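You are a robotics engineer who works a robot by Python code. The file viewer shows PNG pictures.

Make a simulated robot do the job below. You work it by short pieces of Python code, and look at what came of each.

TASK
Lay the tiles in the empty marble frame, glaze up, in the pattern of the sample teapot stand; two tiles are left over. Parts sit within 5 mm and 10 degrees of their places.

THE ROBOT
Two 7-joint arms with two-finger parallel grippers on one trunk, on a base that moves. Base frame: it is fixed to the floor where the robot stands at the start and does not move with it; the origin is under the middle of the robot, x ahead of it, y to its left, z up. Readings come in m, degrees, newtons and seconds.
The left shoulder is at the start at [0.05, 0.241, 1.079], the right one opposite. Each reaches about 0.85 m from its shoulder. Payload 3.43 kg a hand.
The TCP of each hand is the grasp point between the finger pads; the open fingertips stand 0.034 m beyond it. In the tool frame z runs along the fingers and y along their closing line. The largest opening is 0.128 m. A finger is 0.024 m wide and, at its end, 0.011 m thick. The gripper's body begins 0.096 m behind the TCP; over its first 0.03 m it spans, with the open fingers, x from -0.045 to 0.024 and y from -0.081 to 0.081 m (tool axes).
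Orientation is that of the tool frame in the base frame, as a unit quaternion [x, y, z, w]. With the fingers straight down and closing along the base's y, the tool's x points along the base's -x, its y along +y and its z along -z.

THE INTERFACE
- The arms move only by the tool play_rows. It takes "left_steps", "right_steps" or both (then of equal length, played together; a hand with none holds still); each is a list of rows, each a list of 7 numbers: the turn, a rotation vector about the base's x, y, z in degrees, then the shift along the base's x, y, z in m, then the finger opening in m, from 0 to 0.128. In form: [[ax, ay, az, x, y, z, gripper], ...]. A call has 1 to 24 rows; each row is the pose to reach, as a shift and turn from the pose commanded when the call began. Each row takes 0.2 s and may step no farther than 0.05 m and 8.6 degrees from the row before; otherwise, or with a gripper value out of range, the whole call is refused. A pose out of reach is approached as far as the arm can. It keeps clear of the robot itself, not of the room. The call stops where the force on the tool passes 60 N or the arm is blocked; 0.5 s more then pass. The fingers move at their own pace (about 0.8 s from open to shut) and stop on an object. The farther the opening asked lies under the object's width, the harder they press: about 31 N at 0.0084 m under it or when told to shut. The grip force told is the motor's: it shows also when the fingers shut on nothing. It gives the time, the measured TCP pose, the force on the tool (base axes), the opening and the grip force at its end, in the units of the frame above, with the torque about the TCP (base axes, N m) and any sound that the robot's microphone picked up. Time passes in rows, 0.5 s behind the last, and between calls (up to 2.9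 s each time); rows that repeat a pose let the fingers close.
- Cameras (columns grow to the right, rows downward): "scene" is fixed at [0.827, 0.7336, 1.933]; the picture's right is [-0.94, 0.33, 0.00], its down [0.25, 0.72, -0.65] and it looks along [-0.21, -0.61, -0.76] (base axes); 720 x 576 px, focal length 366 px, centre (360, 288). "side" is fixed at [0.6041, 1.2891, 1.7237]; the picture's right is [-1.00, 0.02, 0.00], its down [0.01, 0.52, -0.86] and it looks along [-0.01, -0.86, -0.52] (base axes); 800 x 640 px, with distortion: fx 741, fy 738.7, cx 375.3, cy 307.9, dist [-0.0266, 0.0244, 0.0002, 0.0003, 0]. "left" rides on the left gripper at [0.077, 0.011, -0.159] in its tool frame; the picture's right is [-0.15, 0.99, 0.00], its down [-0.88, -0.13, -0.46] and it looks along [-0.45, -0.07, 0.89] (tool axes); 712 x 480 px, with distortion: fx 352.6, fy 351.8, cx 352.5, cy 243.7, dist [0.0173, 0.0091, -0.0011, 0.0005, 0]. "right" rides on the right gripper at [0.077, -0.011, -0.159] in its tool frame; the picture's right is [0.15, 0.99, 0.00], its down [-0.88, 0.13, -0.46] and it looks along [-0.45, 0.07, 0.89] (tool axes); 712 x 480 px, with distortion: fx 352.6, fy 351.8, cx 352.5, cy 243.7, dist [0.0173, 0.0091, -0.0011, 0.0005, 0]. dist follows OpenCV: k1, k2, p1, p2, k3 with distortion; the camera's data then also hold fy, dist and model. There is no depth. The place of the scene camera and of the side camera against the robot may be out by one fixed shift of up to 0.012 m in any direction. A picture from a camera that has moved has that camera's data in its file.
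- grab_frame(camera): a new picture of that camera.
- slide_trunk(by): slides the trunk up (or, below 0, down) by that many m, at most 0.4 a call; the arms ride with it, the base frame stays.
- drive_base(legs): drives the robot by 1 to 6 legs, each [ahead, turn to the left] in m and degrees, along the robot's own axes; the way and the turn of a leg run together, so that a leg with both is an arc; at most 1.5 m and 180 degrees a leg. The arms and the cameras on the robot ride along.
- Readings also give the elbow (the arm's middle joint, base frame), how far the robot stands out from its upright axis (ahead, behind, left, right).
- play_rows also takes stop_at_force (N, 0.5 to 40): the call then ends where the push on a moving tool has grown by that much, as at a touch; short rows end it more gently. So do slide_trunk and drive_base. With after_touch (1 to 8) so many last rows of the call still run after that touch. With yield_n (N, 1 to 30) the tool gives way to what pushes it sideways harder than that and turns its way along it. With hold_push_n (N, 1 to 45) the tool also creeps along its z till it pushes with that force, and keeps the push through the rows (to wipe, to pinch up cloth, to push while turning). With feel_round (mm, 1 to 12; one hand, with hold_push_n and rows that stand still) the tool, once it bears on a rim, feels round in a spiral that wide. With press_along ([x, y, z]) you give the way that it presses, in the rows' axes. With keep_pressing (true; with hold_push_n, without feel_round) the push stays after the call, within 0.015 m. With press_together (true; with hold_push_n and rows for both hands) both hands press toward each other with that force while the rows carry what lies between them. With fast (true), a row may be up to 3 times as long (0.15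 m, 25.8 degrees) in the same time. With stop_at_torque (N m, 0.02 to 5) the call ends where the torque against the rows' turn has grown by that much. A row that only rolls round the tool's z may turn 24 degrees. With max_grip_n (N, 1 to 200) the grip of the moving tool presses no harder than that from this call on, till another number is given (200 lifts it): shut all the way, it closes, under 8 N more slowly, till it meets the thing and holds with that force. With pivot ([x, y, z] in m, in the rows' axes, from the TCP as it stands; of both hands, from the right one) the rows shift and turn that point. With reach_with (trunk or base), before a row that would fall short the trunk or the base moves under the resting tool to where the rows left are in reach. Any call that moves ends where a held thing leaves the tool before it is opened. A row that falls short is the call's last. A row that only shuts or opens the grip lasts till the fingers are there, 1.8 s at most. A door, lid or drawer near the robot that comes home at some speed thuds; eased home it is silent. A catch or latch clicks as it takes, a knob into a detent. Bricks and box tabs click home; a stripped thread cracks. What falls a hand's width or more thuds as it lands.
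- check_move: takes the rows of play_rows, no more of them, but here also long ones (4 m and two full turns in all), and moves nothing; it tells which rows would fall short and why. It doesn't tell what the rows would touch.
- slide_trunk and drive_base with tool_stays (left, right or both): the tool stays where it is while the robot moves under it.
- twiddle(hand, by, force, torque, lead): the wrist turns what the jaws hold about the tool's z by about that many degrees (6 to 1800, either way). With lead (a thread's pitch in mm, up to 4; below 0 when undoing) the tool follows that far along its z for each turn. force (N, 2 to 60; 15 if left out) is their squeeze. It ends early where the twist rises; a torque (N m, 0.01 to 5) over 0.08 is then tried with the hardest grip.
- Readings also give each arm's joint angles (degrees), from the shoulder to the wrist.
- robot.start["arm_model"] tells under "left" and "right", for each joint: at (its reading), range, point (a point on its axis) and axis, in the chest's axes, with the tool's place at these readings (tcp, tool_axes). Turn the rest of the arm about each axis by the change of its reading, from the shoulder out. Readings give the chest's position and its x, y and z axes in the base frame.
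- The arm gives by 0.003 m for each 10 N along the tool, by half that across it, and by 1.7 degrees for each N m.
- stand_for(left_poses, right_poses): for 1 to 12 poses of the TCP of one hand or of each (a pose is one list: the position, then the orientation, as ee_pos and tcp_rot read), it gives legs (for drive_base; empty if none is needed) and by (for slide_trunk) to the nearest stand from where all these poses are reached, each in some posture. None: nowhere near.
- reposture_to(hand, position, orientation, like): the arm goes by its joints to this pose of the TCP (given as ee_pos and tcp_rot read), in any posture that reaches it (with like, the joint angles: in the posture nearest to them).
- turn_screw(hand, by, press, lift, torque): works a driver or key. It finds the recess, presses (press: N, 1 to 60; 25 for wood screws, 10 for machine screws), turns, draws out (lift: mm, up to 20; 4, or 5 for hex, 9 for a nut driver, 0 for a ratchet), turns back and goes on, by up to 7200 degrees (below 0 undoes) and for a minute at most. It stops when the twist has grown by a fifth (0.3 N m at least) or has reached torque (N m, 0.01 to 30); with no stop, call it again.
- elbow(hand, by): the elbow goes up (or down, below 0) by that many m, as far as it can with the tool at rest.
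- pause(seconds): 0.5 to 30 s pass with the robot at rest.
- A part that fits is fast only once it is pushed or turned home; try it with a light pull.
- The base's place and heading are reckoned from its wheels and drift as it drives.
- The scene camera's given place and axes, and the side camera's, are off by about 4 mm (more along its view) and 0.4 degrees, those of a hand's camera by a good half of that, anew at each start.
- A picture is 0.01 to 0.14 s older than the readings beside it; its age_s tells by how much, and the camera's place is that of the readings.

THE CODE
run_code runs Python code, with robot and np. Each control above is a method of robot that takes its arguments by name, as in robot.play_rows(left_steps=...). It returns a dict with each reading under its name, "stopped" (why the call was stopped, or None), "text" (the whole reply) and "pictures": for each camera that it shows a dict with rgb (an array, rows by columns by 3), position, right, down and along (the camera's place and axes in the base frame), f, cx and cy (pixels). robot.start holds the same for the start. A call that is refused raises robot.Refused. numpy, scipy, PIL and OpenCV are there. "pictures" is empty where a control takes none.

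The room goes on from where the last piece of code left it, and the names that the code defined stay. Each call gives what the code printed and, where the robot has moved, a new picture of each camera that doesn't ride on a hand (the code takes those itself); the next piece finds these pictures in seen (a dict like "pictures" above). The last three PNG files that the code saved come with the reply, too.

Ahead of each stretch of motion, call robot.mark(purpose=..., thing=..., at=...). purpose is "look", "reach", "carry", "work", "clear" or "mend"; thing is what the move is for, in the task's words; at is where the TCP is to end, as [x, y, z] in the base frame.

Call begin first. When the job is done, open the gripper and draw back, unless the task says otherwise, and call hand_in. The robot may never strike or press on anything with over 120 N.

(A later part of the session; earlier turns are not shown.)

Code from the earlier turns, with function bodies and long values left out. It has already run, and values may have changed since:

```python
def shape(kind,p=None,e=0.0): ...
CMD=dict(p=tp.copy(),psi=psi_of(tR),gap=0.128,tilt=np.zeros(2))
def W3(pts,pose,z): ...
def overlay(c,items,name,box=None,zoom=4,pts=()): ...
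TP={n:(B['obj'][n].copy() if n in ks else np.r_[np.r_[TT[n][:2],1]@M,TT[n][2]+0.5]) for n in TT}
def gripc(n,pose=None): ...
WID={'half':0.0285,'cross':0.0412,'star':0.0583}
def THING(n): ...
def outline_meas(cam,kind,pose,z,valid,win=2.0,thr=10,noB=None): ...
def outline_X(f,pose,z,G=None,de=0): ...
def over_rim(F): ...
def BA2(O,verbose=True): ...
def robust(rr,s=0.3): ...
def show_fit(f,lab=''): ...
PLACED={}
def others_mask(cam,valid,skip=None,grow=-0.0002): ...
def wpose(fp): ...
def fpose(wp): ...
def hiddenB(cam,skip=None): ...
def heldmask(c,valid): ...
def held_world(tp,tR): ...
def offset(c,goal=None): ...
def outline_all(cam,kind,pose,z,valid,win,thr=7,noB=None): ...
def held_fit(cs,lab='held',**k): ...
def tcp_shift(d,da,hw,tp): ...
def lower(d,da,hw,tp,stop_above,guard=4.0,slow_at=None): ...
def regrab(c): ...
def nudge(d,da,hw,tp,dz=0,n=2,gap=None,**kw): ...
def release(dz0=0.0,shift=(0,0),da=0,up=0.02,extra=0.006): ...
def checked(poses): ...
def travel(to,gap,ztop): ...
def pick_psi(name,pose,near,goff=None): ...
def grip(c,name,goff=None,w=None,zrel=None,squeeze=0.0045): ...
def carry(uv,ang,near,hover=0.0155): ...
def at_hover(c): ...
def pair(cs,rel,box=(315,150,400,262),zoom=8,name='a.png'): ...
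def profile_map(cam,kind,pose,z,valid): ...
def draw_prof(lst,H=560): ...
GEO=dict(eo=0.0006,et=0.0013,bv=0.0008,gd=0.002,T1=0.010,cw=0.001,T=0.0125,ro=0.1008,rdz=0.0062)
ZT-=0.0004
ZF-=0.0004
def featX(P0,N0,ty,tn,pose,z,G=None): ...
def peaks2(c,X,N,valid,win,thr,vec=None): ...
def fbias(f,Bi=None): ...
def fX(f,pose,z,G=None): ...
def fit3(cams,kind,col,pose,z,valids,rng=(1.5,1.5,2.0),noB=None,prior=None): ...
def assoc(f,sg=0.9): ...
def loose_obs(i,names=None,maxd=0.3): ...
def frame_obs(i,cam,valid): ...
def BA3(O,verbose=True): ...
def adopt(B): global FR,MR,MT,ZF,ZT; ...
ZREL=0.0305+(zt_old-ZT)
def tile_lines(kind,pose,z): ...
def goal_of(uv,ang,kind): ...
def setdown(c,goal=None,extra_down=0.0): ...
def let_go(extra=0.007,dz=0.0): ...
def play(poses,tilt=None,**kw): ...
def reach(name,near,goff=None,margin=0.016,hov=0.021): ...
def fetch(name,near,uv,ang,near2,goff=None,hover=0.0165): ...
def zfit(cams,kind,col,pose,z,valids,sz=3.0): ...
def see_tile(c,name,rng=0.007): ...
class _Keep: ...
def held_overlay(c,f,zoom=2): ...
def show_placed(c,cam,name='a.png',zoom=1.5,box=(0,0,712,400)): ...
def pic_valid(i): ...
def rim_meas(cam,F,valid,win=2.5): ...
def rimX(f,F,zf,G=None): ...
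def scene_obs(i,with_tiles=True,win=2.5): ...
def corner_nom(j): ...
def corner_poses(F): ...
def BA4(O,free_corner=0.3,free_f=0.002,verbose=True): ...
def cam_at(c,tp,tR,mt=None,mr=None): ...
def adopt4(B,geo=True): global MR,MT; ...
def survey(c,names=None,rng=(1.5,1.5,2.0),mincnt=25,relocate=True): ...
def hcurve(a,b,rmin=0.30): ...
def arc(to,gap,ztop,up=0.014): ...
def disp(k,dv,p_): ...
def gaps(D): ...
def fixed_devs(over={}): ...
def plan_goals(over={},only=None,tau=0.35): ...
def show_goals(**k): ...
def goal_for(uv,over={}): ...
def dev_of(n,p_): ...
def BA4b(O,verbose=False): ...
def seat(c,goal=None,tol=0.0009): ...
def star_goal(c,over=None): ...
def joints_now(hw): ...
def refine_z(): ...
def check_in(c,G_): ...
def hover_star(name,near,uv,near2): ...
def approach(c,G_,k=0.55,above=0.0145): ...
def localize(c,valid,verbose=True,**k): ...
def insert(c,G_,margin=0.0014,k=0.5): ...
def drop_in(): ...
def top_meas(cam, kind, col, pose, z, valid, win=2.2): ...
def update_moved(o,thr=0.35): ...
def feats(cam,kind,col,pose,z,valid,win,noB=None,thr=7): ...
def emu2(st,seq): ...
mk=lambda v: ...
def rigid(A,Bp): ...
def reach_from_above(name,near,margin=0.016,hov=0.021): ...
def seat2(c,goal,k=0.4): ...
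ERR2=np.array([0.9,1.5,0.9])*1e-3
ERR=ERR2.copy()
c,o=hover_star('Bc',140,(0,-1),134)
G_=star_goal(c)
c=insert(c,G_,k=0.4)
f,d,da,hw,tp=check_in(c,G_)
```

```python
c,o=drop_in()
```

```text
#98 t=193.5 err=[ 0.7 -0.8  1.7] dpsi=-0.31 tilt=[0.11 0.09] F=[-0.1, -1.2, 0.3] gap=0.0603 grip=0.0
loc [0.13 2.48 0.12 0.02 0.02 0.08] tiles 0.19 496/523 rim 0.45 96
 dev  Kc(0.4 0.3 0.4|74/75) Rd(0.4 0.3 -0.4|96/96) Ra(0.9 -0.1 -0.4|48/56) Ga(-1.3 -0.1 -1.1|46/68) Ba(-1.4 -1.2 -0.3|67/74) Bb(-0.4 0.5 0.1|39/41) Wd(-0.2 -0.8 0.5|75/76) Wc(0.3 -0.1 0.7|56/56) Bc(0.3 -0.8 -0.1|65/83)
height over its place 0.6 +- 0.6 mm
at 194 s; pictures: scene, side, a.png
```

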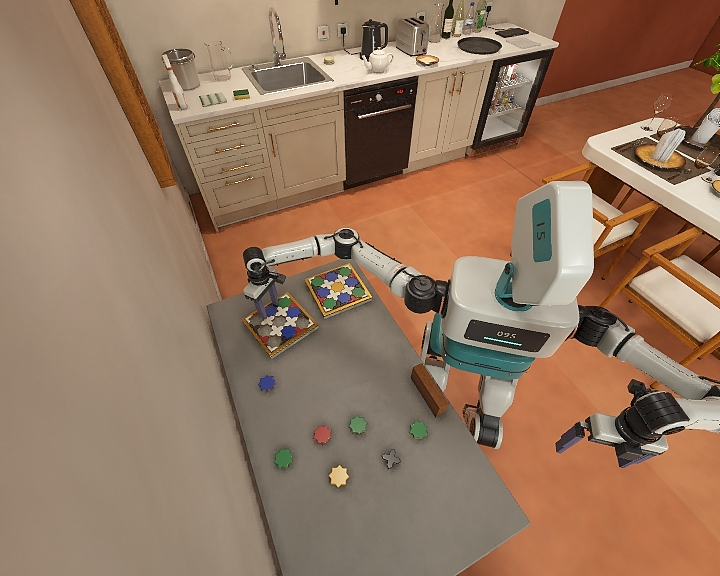

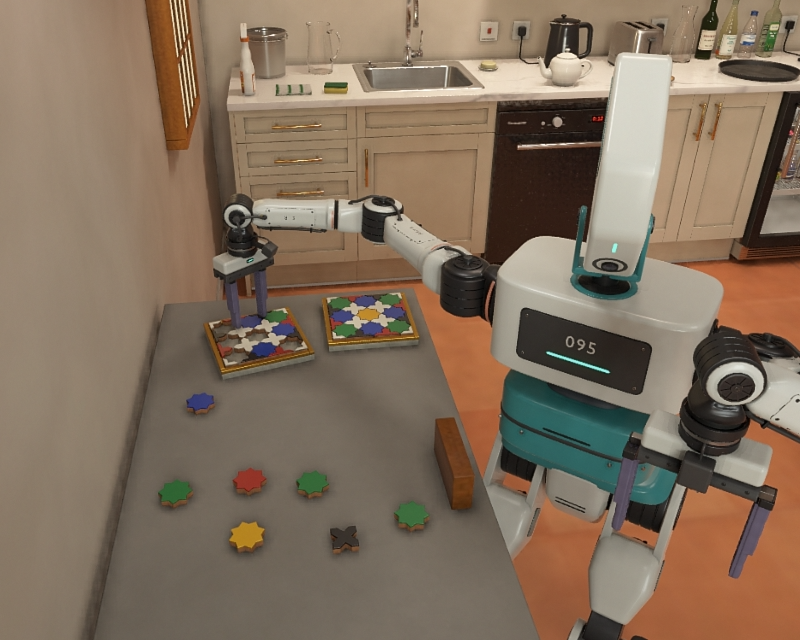

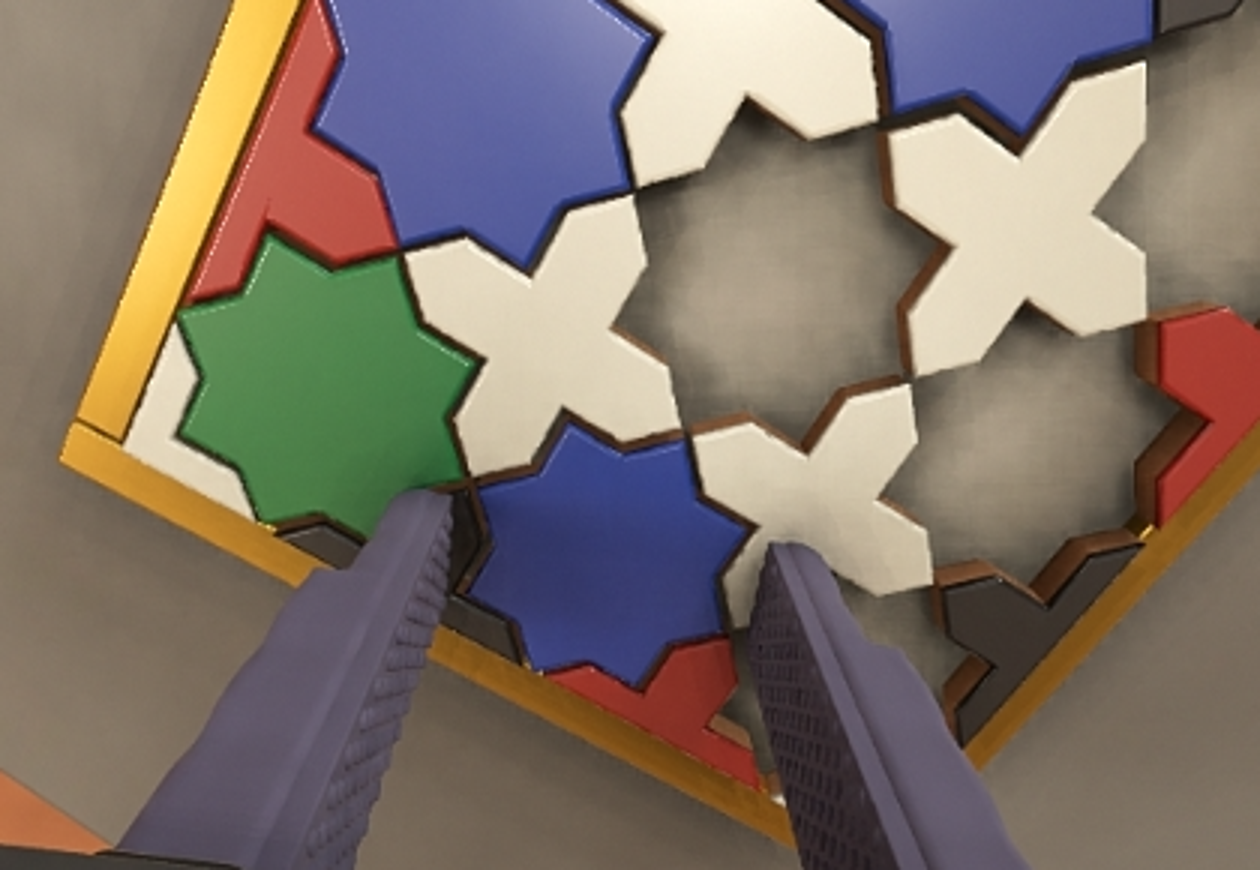

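```python
print(pick_psi('Bd',TP['Bd'],134))
c,o=hover_star('Bd',134,(1,0),134); update_moved(o); G_=star_goal(c); d,da,hw,tp=offset(c,G_)
print('e',np.round((tp-CMD['p']-ERR2)*1e3,2),'least joint now %.2f'%joints_now(hw))
```

```text
151.0
#99 t=195.9 err=[ 0.9 -2.1  1. ] dpsi=-0.11 tilt=[-0.   -0.24] F=[-0.3, 0.2, 0.6] gap=0.0695 grip=0.0
Bd moved [ 0.5 -0.3 -0.8] 98/107
pick correction mm [  0.6   3.4 -22. ] deg -0.64
#100 t=197.5 err=[-0.2 -1.8 -0.3] dpsi=0.05 tilt=[-0.02  0.19] F=[0.6, 0.9, 0.6] gap=0.0529 grip=15.2
in hand [  -0.75   -0.69 -157.58] z -30.4 rms 0.21 87/98 sd [0.06 0.09 0.19]
#101 t=199.7 err=[ 0.5 -3.   4.4] dpsi=-0.01 tilt=[ 0.25 -0.02] F=[-1.0, 0.8, -0.9] gap=0.0527 grip=15.6
at hover [  -0.79   -0.64 -157.6 ] z -30.4 rms 0.20 90/95 sd [0.06 0.09 0.2 ]
both [  -0.77   -0.67 -157.59] z -30.4 rms 0.19 178/193 sd [0.04 0.06 0.14]
held z -30.35 -> -29.87
 dev  Kd(-1.2 -0.7 0.2|33/33) Kc(0.3 0.4 0.7|45/46) Rd(0.1 0.2 -0.4|65/66) Kb(-0.5 -0.7 -0.1|26/27) Wa(-1.0 -0.8 0.3|44/45) Rc(0.3 -1.0 -0.1|36/36) Wb(-0.8 -0.4 0.1|47/47) Ga(-1.2 -0.1 -1.3|58/83) Ba(-1.1 -0.8 -0.6|68/94) Bb(-0.3 0.4 0.1|50/78) Wd(-0.4 -0.8 0.6|59/59) Wc(0.0 -0.3 0.7|26/27) Bc(0.5 -0.7 0.4|40/44)
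goal [ 0.27 -0.16  0.61] least joint 0.94
loc [-0.78  3.23 -0.51 -0.04  0.07  0.08] tiles 0.30 503/561 rim 0.34 111
to go mm [  1.56   1.19 -20.46] deg 0.56 (frame axes [1.89 0.53] )
e [-1.22 -1.29  2.98] least joint now -0.46
at 200 s; pictures: scene, side, a.png
```

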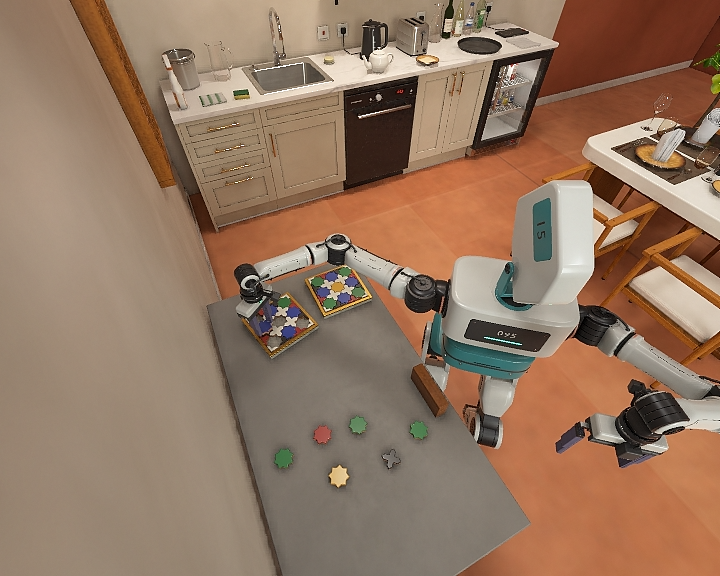

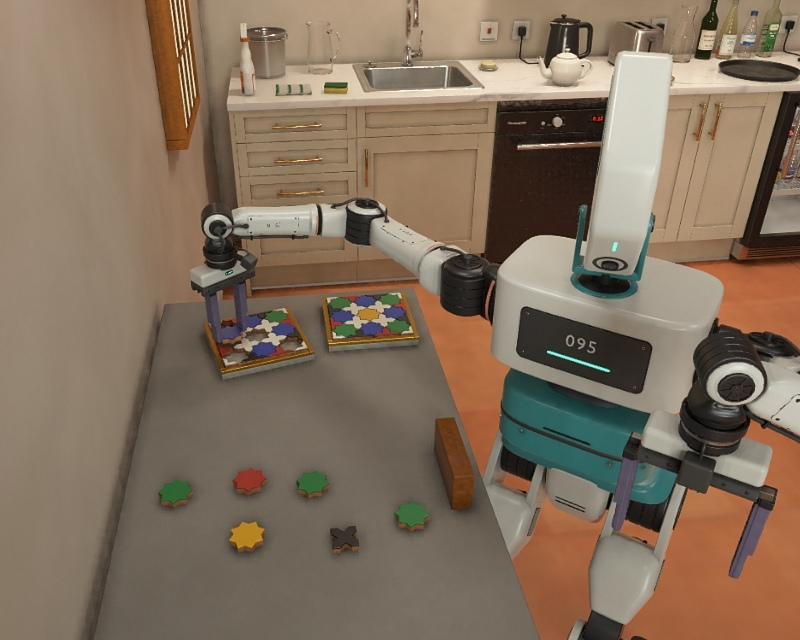

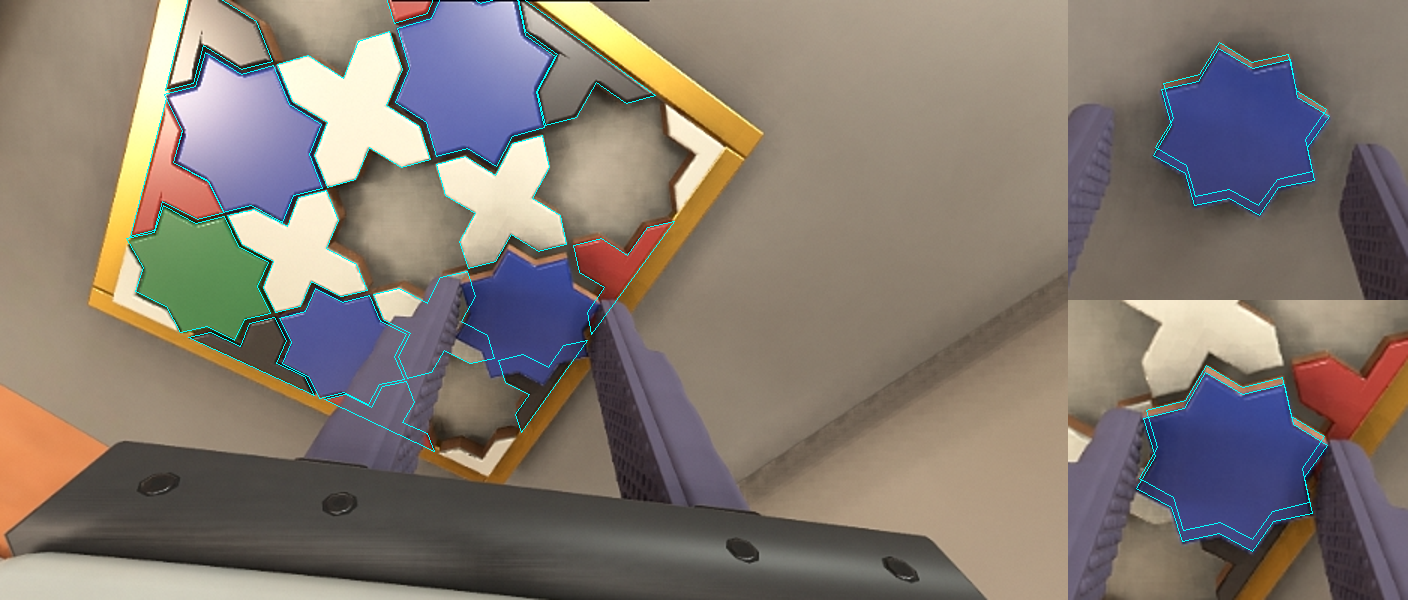

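```python
c=approach(c,G_,k=0.55); d,da,hw,tp=offset(c,G_)
print('e',np.round((tp-CMD['p']-ERR2)*1e3,2),'least joint now %.2f'%joints_now(hw))
```

```text
loc [-0.78  3.23 -0.51 -0.04  0.07  0.08] tiles 0.30 503/561 rim 0.34 111
to go mm [  1.56   1.19 -20.46] deg 0.56 (frame axes [1.89 0.53] )
e [-1.22 -1.29  2.98]
#102 t=200.6 err=[ 0.2 -0.6  1.5] dpsi=-0.14 tilt=[0.16 0.08] F=[0.8, -0.6, -0.9] gap=0.0527 grip=15.4
loc [ 0.2   2.23  0.11 -0.03  0.05  0.12] tiles 0.32 451/510 rim 0.36 103
to go mm [ -0.06  -0.65 -13.84] deg 0.07 (frame axes [-0.29 -0.58] )
e [-0.48  0.12  0.68] least joint now 0.34
at 201 s; pictures: scene, side
```

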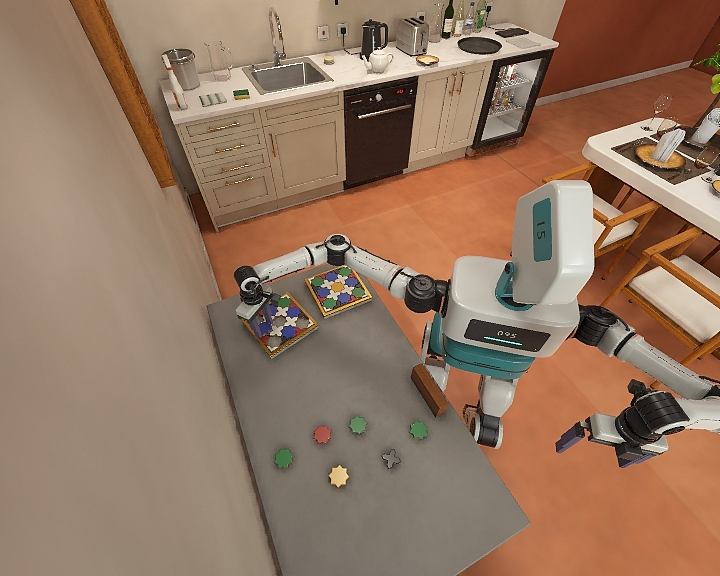

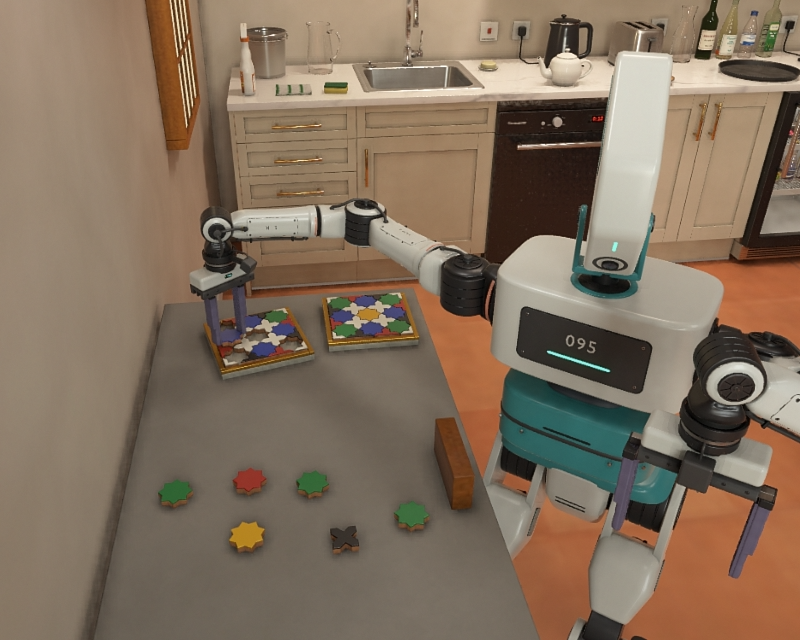

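```python
c=insert(c,G_,k=0.3); f,d,da,hw,tp=check_in(c,G_)
```

```text
loc [ 0.2   2.23  0.11 -0.03  0.05  0.12] tiles 0.32 451/510 rim 0.36 103
to go mm [ -0.06  -0.65 -13.84] deg 0.07 (frame axes [-0.29 -0.58] )
e [-0.48  0.12  0.68]
#103 t=202.0 err=[ 0.  -0.5  1.7] dpsi=-0.21 tilt=[0.22 0.03] F=[0.6, -0.5, -1.5] gap=0.0527 grip=15.4
inserted [  -0.71   -0.62 -157.58] z -29.9 rms 0.31 79/94 sd [0.06 0.1  0.21]
  slip [-0.07  0.   -0.01]
loc [ 0.41  2.5  -0.27 -0.02  0.05  0.09] tiles 0.33 474/529 rim 0.30 102
to go mm [ 0.13 -0.39 -7.62] deg 0.10 (frame axes [-0.02 -0.41] )
e [-0.49  0.48  0.57] finger gap to tops 1.49 least joint 0.51
at 202 s; pictures: scene, side
```

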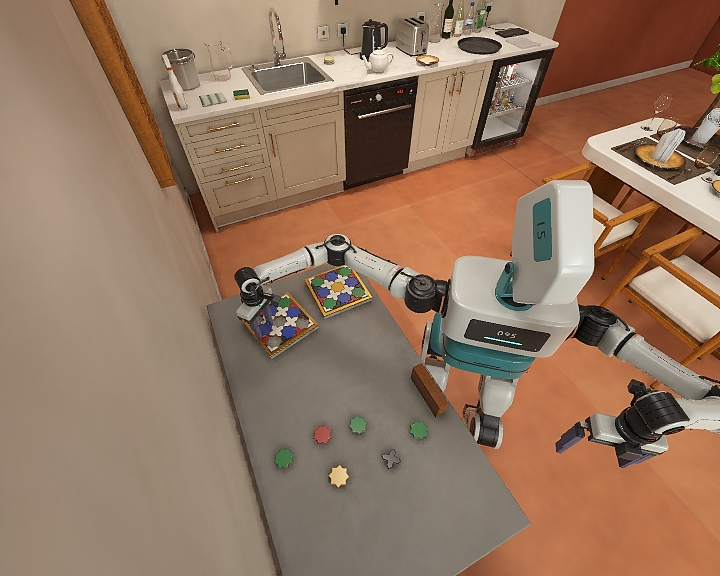

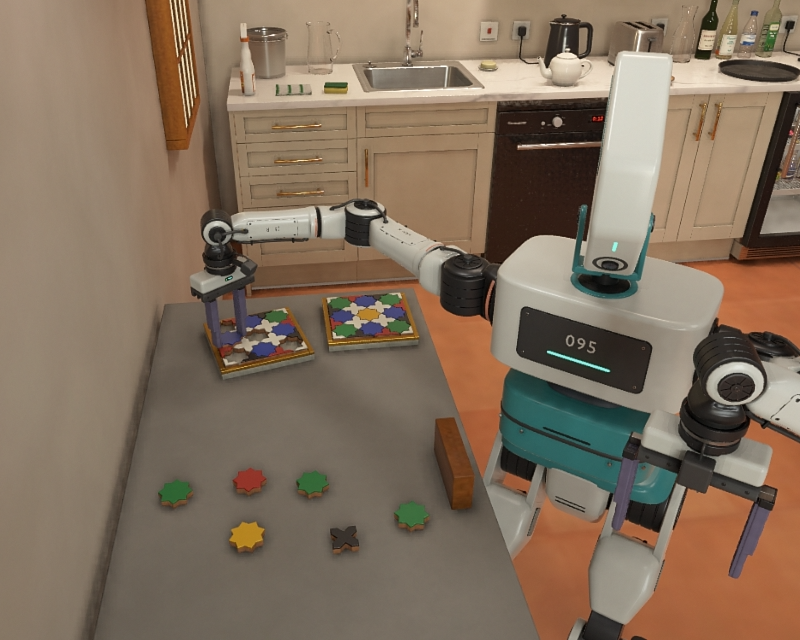

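```python
c,o=drop_in()
```

```text
#104 t=203.0 err=[ 0.1 -0.3  1.7] dpsi=-0.20 tilt=[0.24 0.04] F=[0.3, -0.6, 1.1] gap=0.0609 grip=0.1
loc [ 0.4   2.49 -0.23 -0.02  0.05  0.1 ] tiles 0.33 493/543 rim 0.28 101
 dev  Kd(-1.8 -0.8 0.1|30/30) Kc(0.2 0.3 0.7|59/59) Rd(0.1 0.1 -0.2|53/53) Kb(-0.5 -0.7 -0.1|25/27) Wa(-1.0 -0.8 0.3|57/58) Rc(0.3 1.1 -0.1|36/36) Wb(-0.8 -0.5 0.1|46/48) Ga(-1.4 -0.1 -1.3|63/83) Ba(-1.1 -0.8 -0.6|73/94) Bb(-0.4 0.5 0.1|49/75) Wd(-0.4 -0.9 0.4|55/55) Bc(0.5 -0.7 0.2|37/39) Bd(0.7 0.3 0.9|63/83)
height over its place 0.0 +- 0.6 mm
at 203 s; pictures: scene, side, a.png
```

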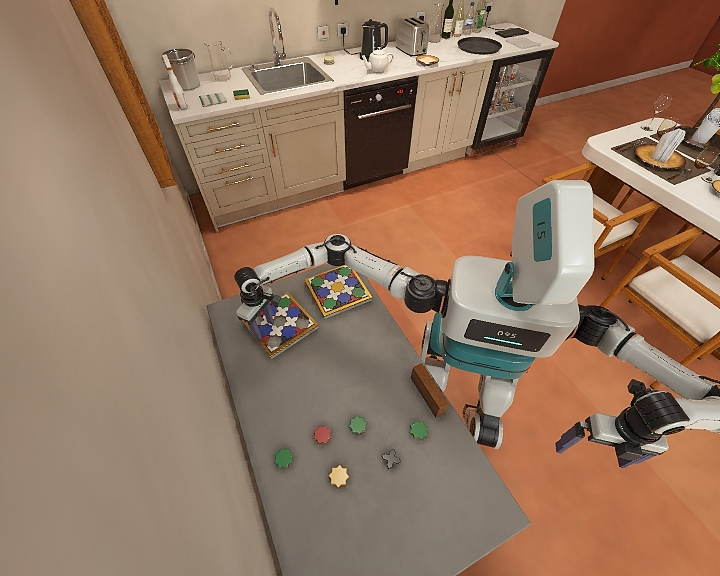

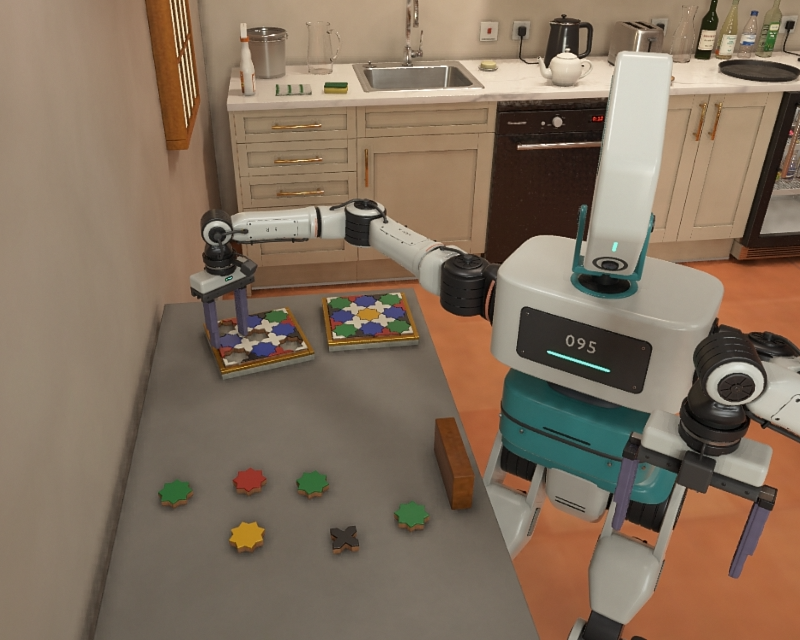

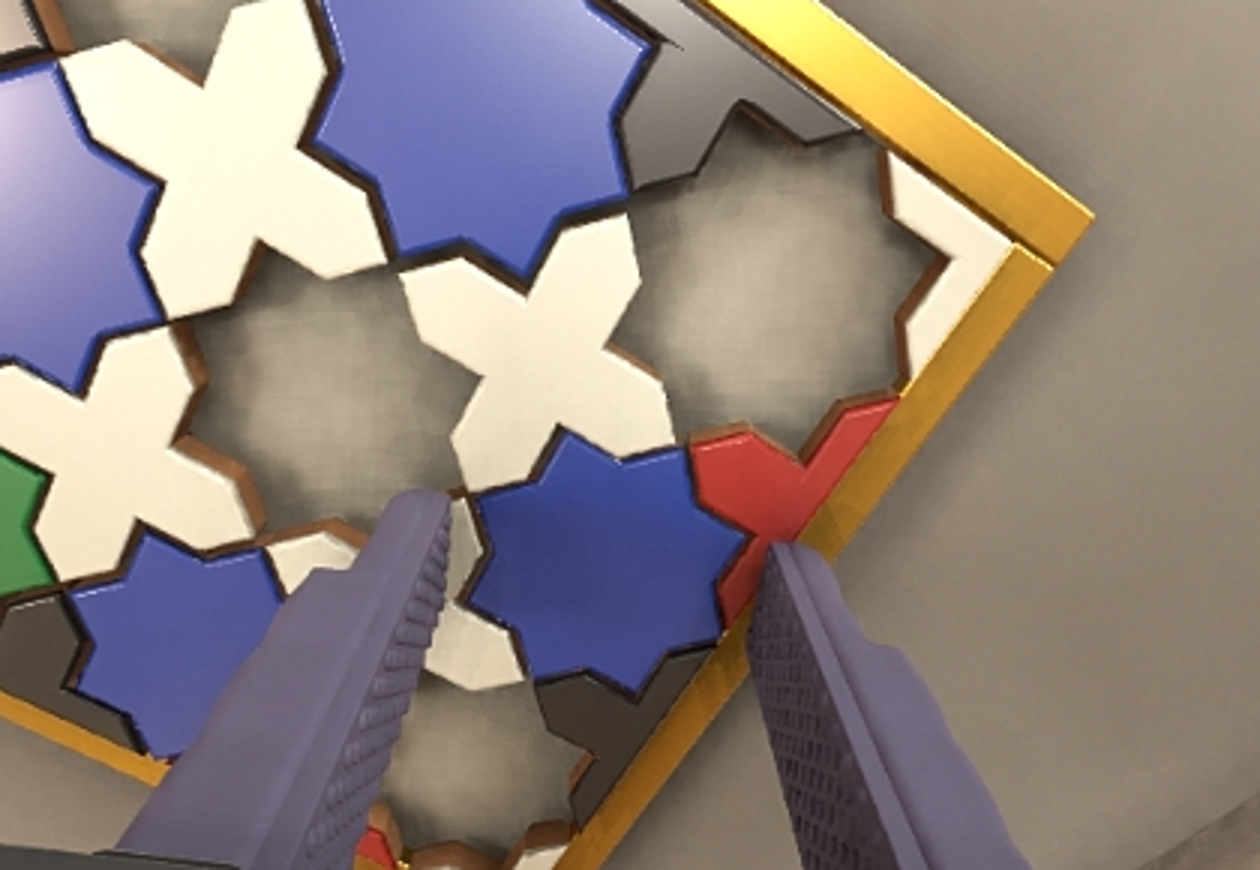

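```python
print(pick_psi('Gb',TP['Gb'],140))
g=gripc('Gb');P=arc((*(g-ERR[:2]),ZT+ZREL+0.021,pick_psi('Gb',TP['Gb'],140)),WID['star']+0.016,0.893)
print(np.round(P,3))
```

```text
152.08120109347675
[[  0.907  -0.045   0.868 134.809   0.061]
 [  0.907  -0.045   0.884 134.809   0.061]
 [  0.904  -0.04    0.891 134.975   0.062]
 [  0.893  -0.026   0.893 135.475   0.062]
 [  0.874  -0.001   0.893 136.308   0.063]
 [  0.849   0.032   0.893 137.447   0.064]
 [  0.822   0.066   0.893 138.647   0.065]
 [  0.796   0.101   0.893 139.846   0.065]
 [  0.769   0.136   0.893 141.046   0.066]
 [  0.742   0.171   0.893 142.245   0.067]
 [  0.723   0.209   0.893 143.445   0.068]
 [  0.712   0.252   0.893 144.644   0.068]
 [  0.696   0.292   0.893 145.844   0.069]
 [  0.673   0.33    0.893 147.043   0.069]
 [  0.645   0.363   0.893 148.243   0.069]
 [  0.613   0.393   0.893 149.442   0.069]
 [  0.578   0.416   0.893 150.582   0.069]
 [  0.551   0.43    0.881 151.415   0.069]
 [  0.536   0.44    0.866 151.915   0.069]
 [  0.533   0.445   0.863 152.081   0.069]]
at 203 s; pictures: none, as the robot has not moved
```

```python
c,o=hover_star('Gb',140,(1,-1),134); update_moved(o); G_=star_goal(c); d,da,hw,tp=offset(c,G_)
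print('e',np.round((tp-CMD['p']-ERR2)*1e3,2),'least joint now %.2f'%joints_now(hw))
```

```text
#105 t=207.5 err=[2.8 1.4 0.9] dpsi=-0.35 tilt=[ 0.37 -0.12] F=[-0.4, -0.1, 0.0] gap=0.0685 grip=0.1
Gb moved [ 1.5  1.6 -0.1] 101/107
pick correction mm [ -0.6   1.6 -21.9] deg 0.25
#106 t=209.0 err=[ 1.8 -1.2  2. ] dpsi=-0.04 tilt=[ 0.15 -0.04] F=[0.8, -0.8, 4.7] gap=0.0527 grip=15.0
in hand [   1.17   -0.7  -158.22] z -31.6 rms 0.23 89/95 sd [0.06 0.09 0.2 ]
#107 t=213.9 err=[-0.1  1.   1.4] dpsi=-0.01 tilt=[ 0.08 -0.24] F=[0.0, -0.3, -0.9] gap=0.0527 grip=15.3
at hover [   1.23   -0.61 -158.15] z -31.6 rms 0.15 92/96 sd [0.06 0.09 0.19]
both [   1.21   -0.65 -158.19] z -31.6 rms 0.18 180/190 sd [0.04 0.06 0.14]
held z -31.59 -> -31.92
 dev  Kd(1.2 -0.6 0.3|35/35) Rd(0.6 0.5 0.6|50/54) Wb(-0.8 -0.1 0.0|34/34) Ga(-1.0 -0.1 -0.2|73/94) Wd(-0.4 -0.8 0.5|34/34) Bc(0.6 -0.7 -0.2|55/70) Bd(0.0 1.1 0.4|62/72)
  moved Rd [ 0.4   0.27 -0.31] -> [0.56 0.5  0.62]
goal [0.49 0.16 0.11] least joint 1.02
loc [-0.12  2.7   0.37 -0.01  0.04  0.02] tiles 0.31 258/290 rim 0.49 87
to go mm [  1.48  -1.55 -17.5 ] deg 0.15 (frame axes [ 0.8  -1.99] )
e [-1.11  2.15  0.84] least joint now -0.85
at 214 s; pictures: scene, side, a.png
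```

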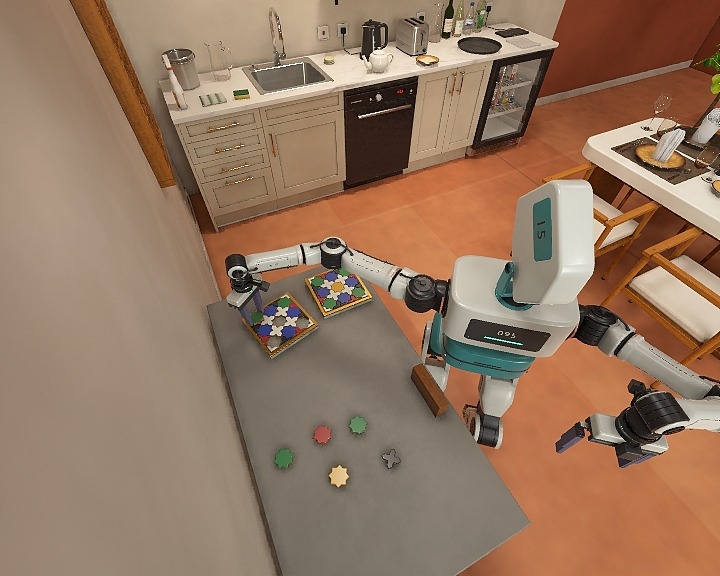

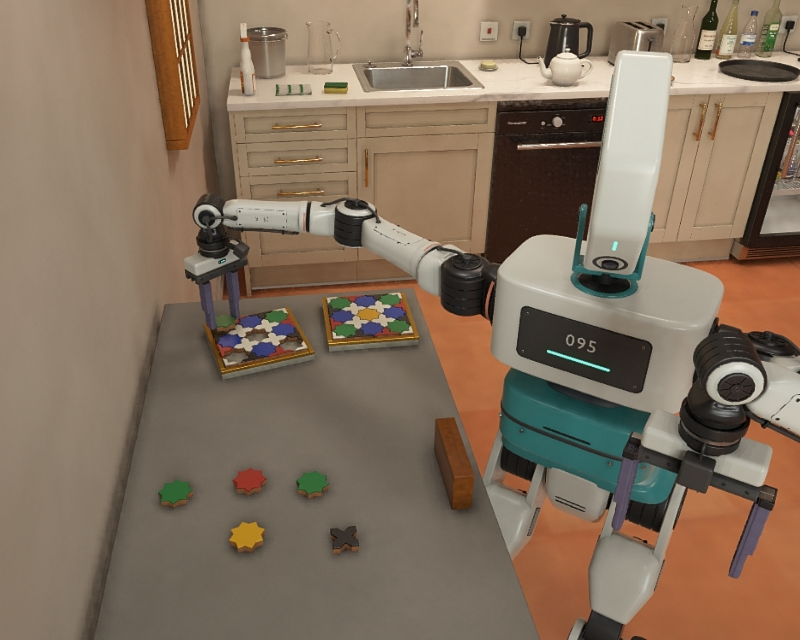

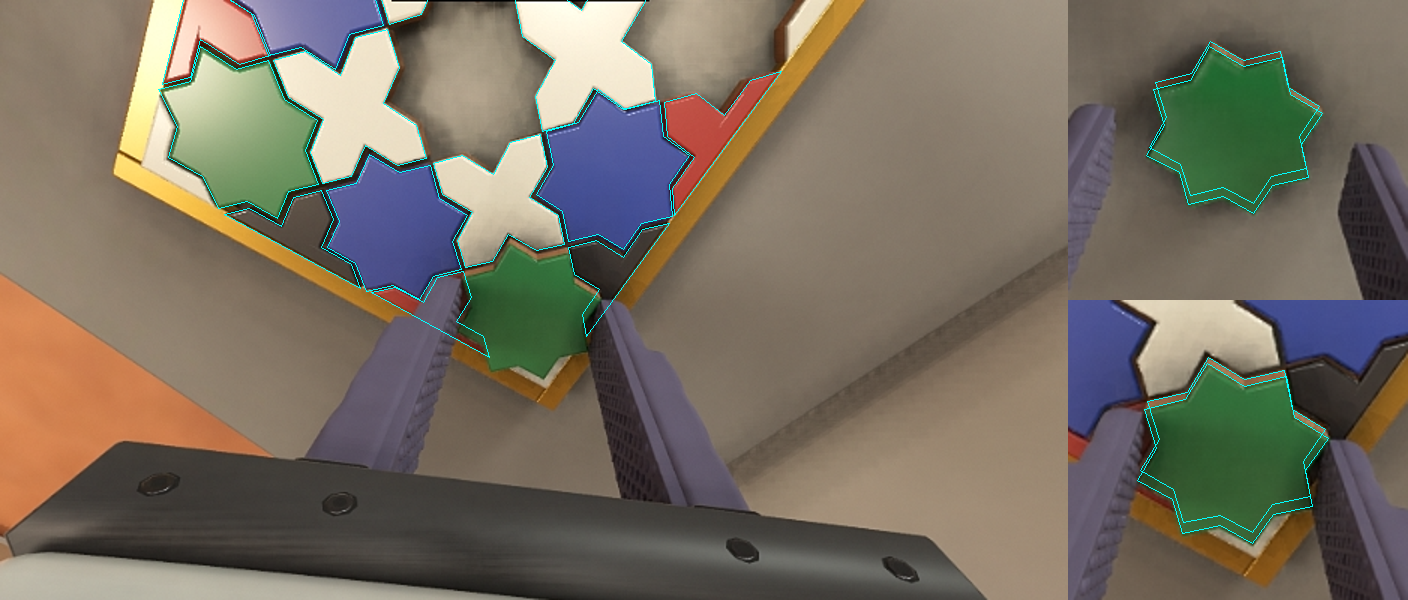

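```python
PLACED['Rd']['good']=PLACED['Rd']['pose']=np.array([0.0903,0.03025,179.69])
c=approach(c,G_,k=0.55); d,da,hw,tp=offset(c,G_)
print('e',np.round((tp-CMD['p']-ERR2)*1e3,2),'least joint now %.2f'%joints_now(hw))
```

```text
loc [-0.13  2.69  0.35 -0.01  0.04  0.02] tiles 0.37 234/290 rim 0.52 87
to go mm [  1.49  -1.54 -17.47] deg 0.15 (frame axes [ 0.82 -1.98] )
e [-1.12  2.14  0.81]
#108 t=214.7 err=[ 0.  -0.8  1.3] dpsi=-0.22 tilt=[-0.04 -0.34] F=[-0.7, 0.3, -0.8] gap=0.0524 grip=15.1
loc [ 0.54  3.41  0.09  0.01  0.02 -0.01] tiles 0.34 230/274 rim 0.62 87
to go mm [ -0.14  -0.09 -14.64] deg 0.16 (frame axes [-0.16 -0.03] )
e [-0.33  1.11  0.5 ] least joint now 0.89
at 215 s; pictures: scene, side
```

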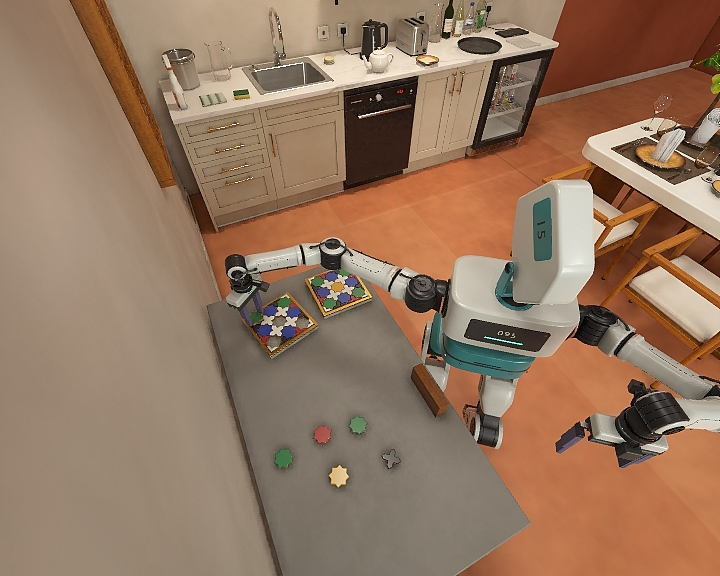

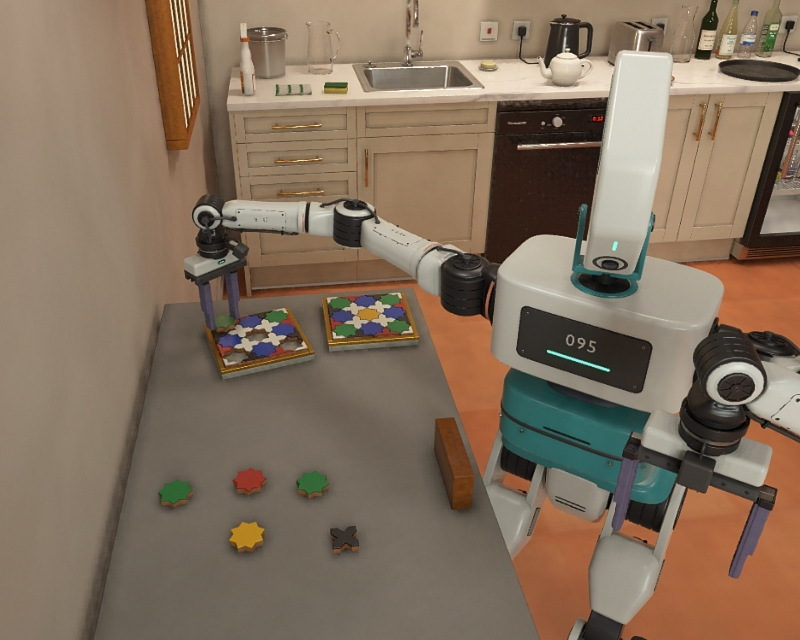

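```python
cam,o=survey(c,relocate=False)
```

```text
code25:7: RuntimeWarning: invalid value encountered in cast
  I=lambda x:np.round(((np.array(x)+.5)*sc_-.5)*8).astype(np.int32)
 dev  Kd(-0.9 -0.6 0.2|36/36) Rd(0.6 0.4 0.6|49/54) Wb(-0.7 0.0 -0.1|32/34) Ga(-1.0 -0.2 -0.5|68/94) Ba(-1.1 -0.5 -0.3|26/30) Wd(-0.2 -0.8 0.5|32/32) Bc(0.6 -0.6 -0.1|55/73) Bd(0.1 1.0 0.3|57/72)
at 215 s; pictures: none, as the robot has not moved
```

```python
it=[W3(shape(D['kind'],None,GEO['eo']),wpose(D['pose']),ZF-GEO['bv']) for n,D in PLACED.items() if D['kind']!='star']
overlay(cam,it,'a.png',box=(190,20,530,290),zoom=4);
```

```text
at 215 s; pictures: a.png
```

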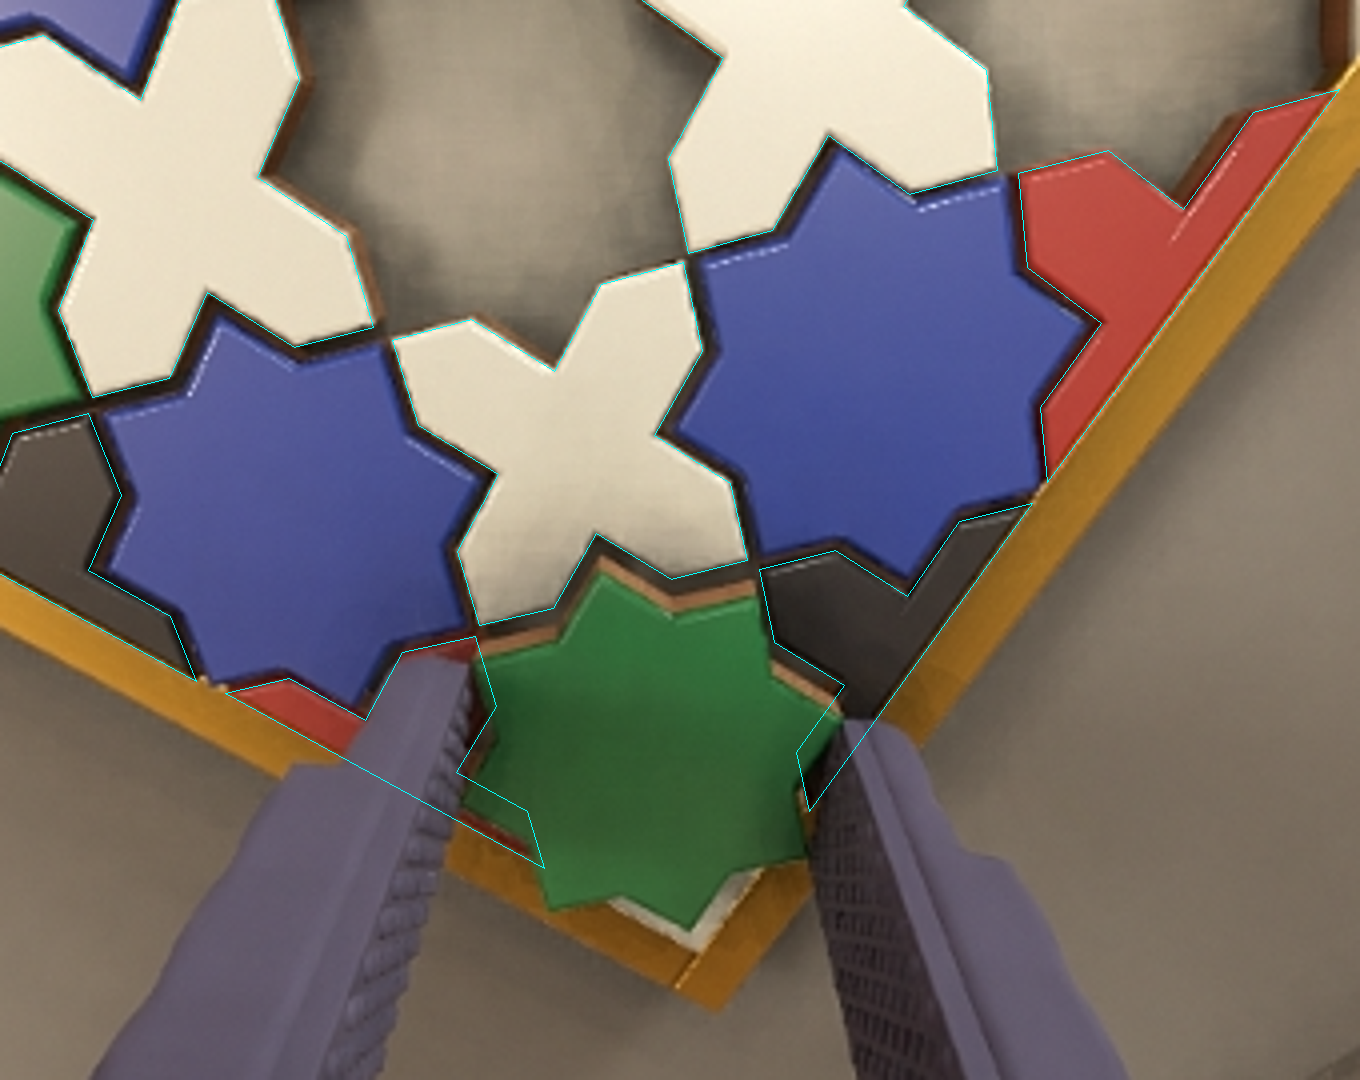

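```python
c=insert(c,G_,k=0.25); f,d,da,hw,tp=check_in(c,G_)
```

```text
loc [ 0.54  3.41  0.09  0.01  0.02 -0.01] tiles 0.34 230/274 rim 0.62 87
to go mm [ -0.14  -0.09 -14.64] deg 0.16 (frame axes [-0.16 -0.03] )
e [-0.33  1.11  0.5 ]
#109 t=216.6 err=[ 1.1 -1.1  1.3] dpsi=0.04 tilt=[ 0.13 -0.05] F=[-0.2, -0.1, -0.4] gap=0.0524 grip=15.5
inserted [   1.05   -0.63 -158.12] z -31.9 rms 0.21 81/95 sd [0.06 0.09 0.21]
  slip [-0.05  0.01  0.1 ]
loc [-0.68  2.41 -0.65  0.01  0.01 -0.  ] tiles 0.25 259/285 rim 0.52 86
to go mm [ 0.15  0.82 -4.88] deg -0.19 (frame axes [0.44 0.71] )
e [-0.47 -0.22 -0.23] finger gap to tops 0.80 least joint 0.40
at 217 s; pictures: scene, side
```

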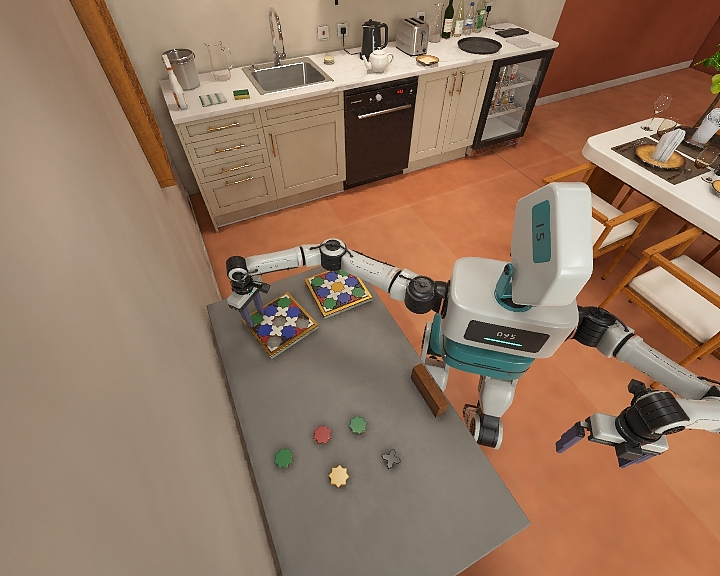

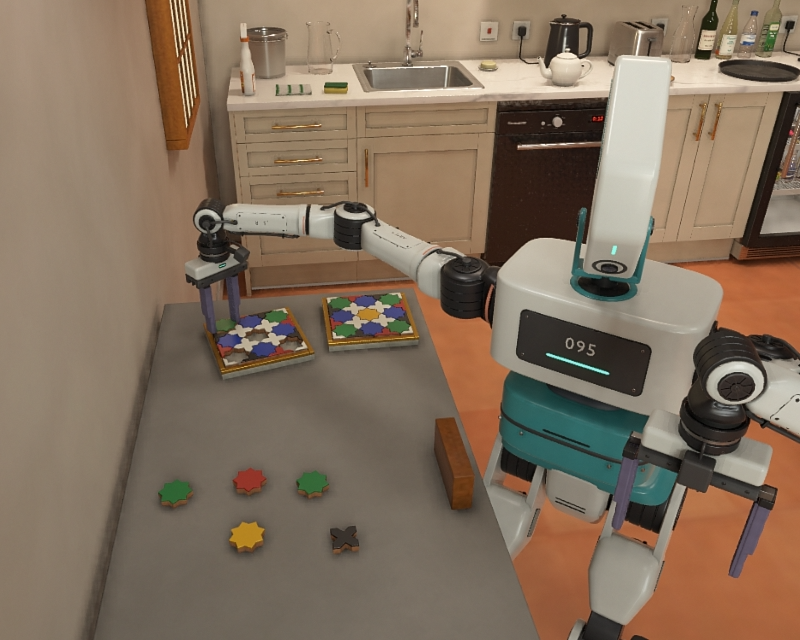

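```python
c,o=drop_in()
```

```text
#110 t=217.3 err=[ 1.1 -0.9  1.3] dpsi=0.05 tilt=[ 0.12 -0.07] F=[-0.3, 0.2, 0.7] gap=0.0605 grip=0.6
loc [-0.63  2.41 -0.72  0.01 -0.    0.  ] tiles 0.29 248/284 rim 0.55 86
 dev  Kd(1.2 -0.6 0.3|35/35) Rd(0.2 0.2 -0.5|53/53) Wb(-0.7 -0.0 0.1|33/34) Ga(-0.9 -0.1 -0.3|77/94) Wd(-0.2 -0.8 0.5|30/30) Bc(0.8 -0.6 -0.2|46/63) Bd(0.3 0.9 -0.4|56/72) Gb(0.5 -0.5 1.8|60/83)
height over its place 3.0 +- 0.6 mm
at 217 s; pictures: scene, side, a.png
```

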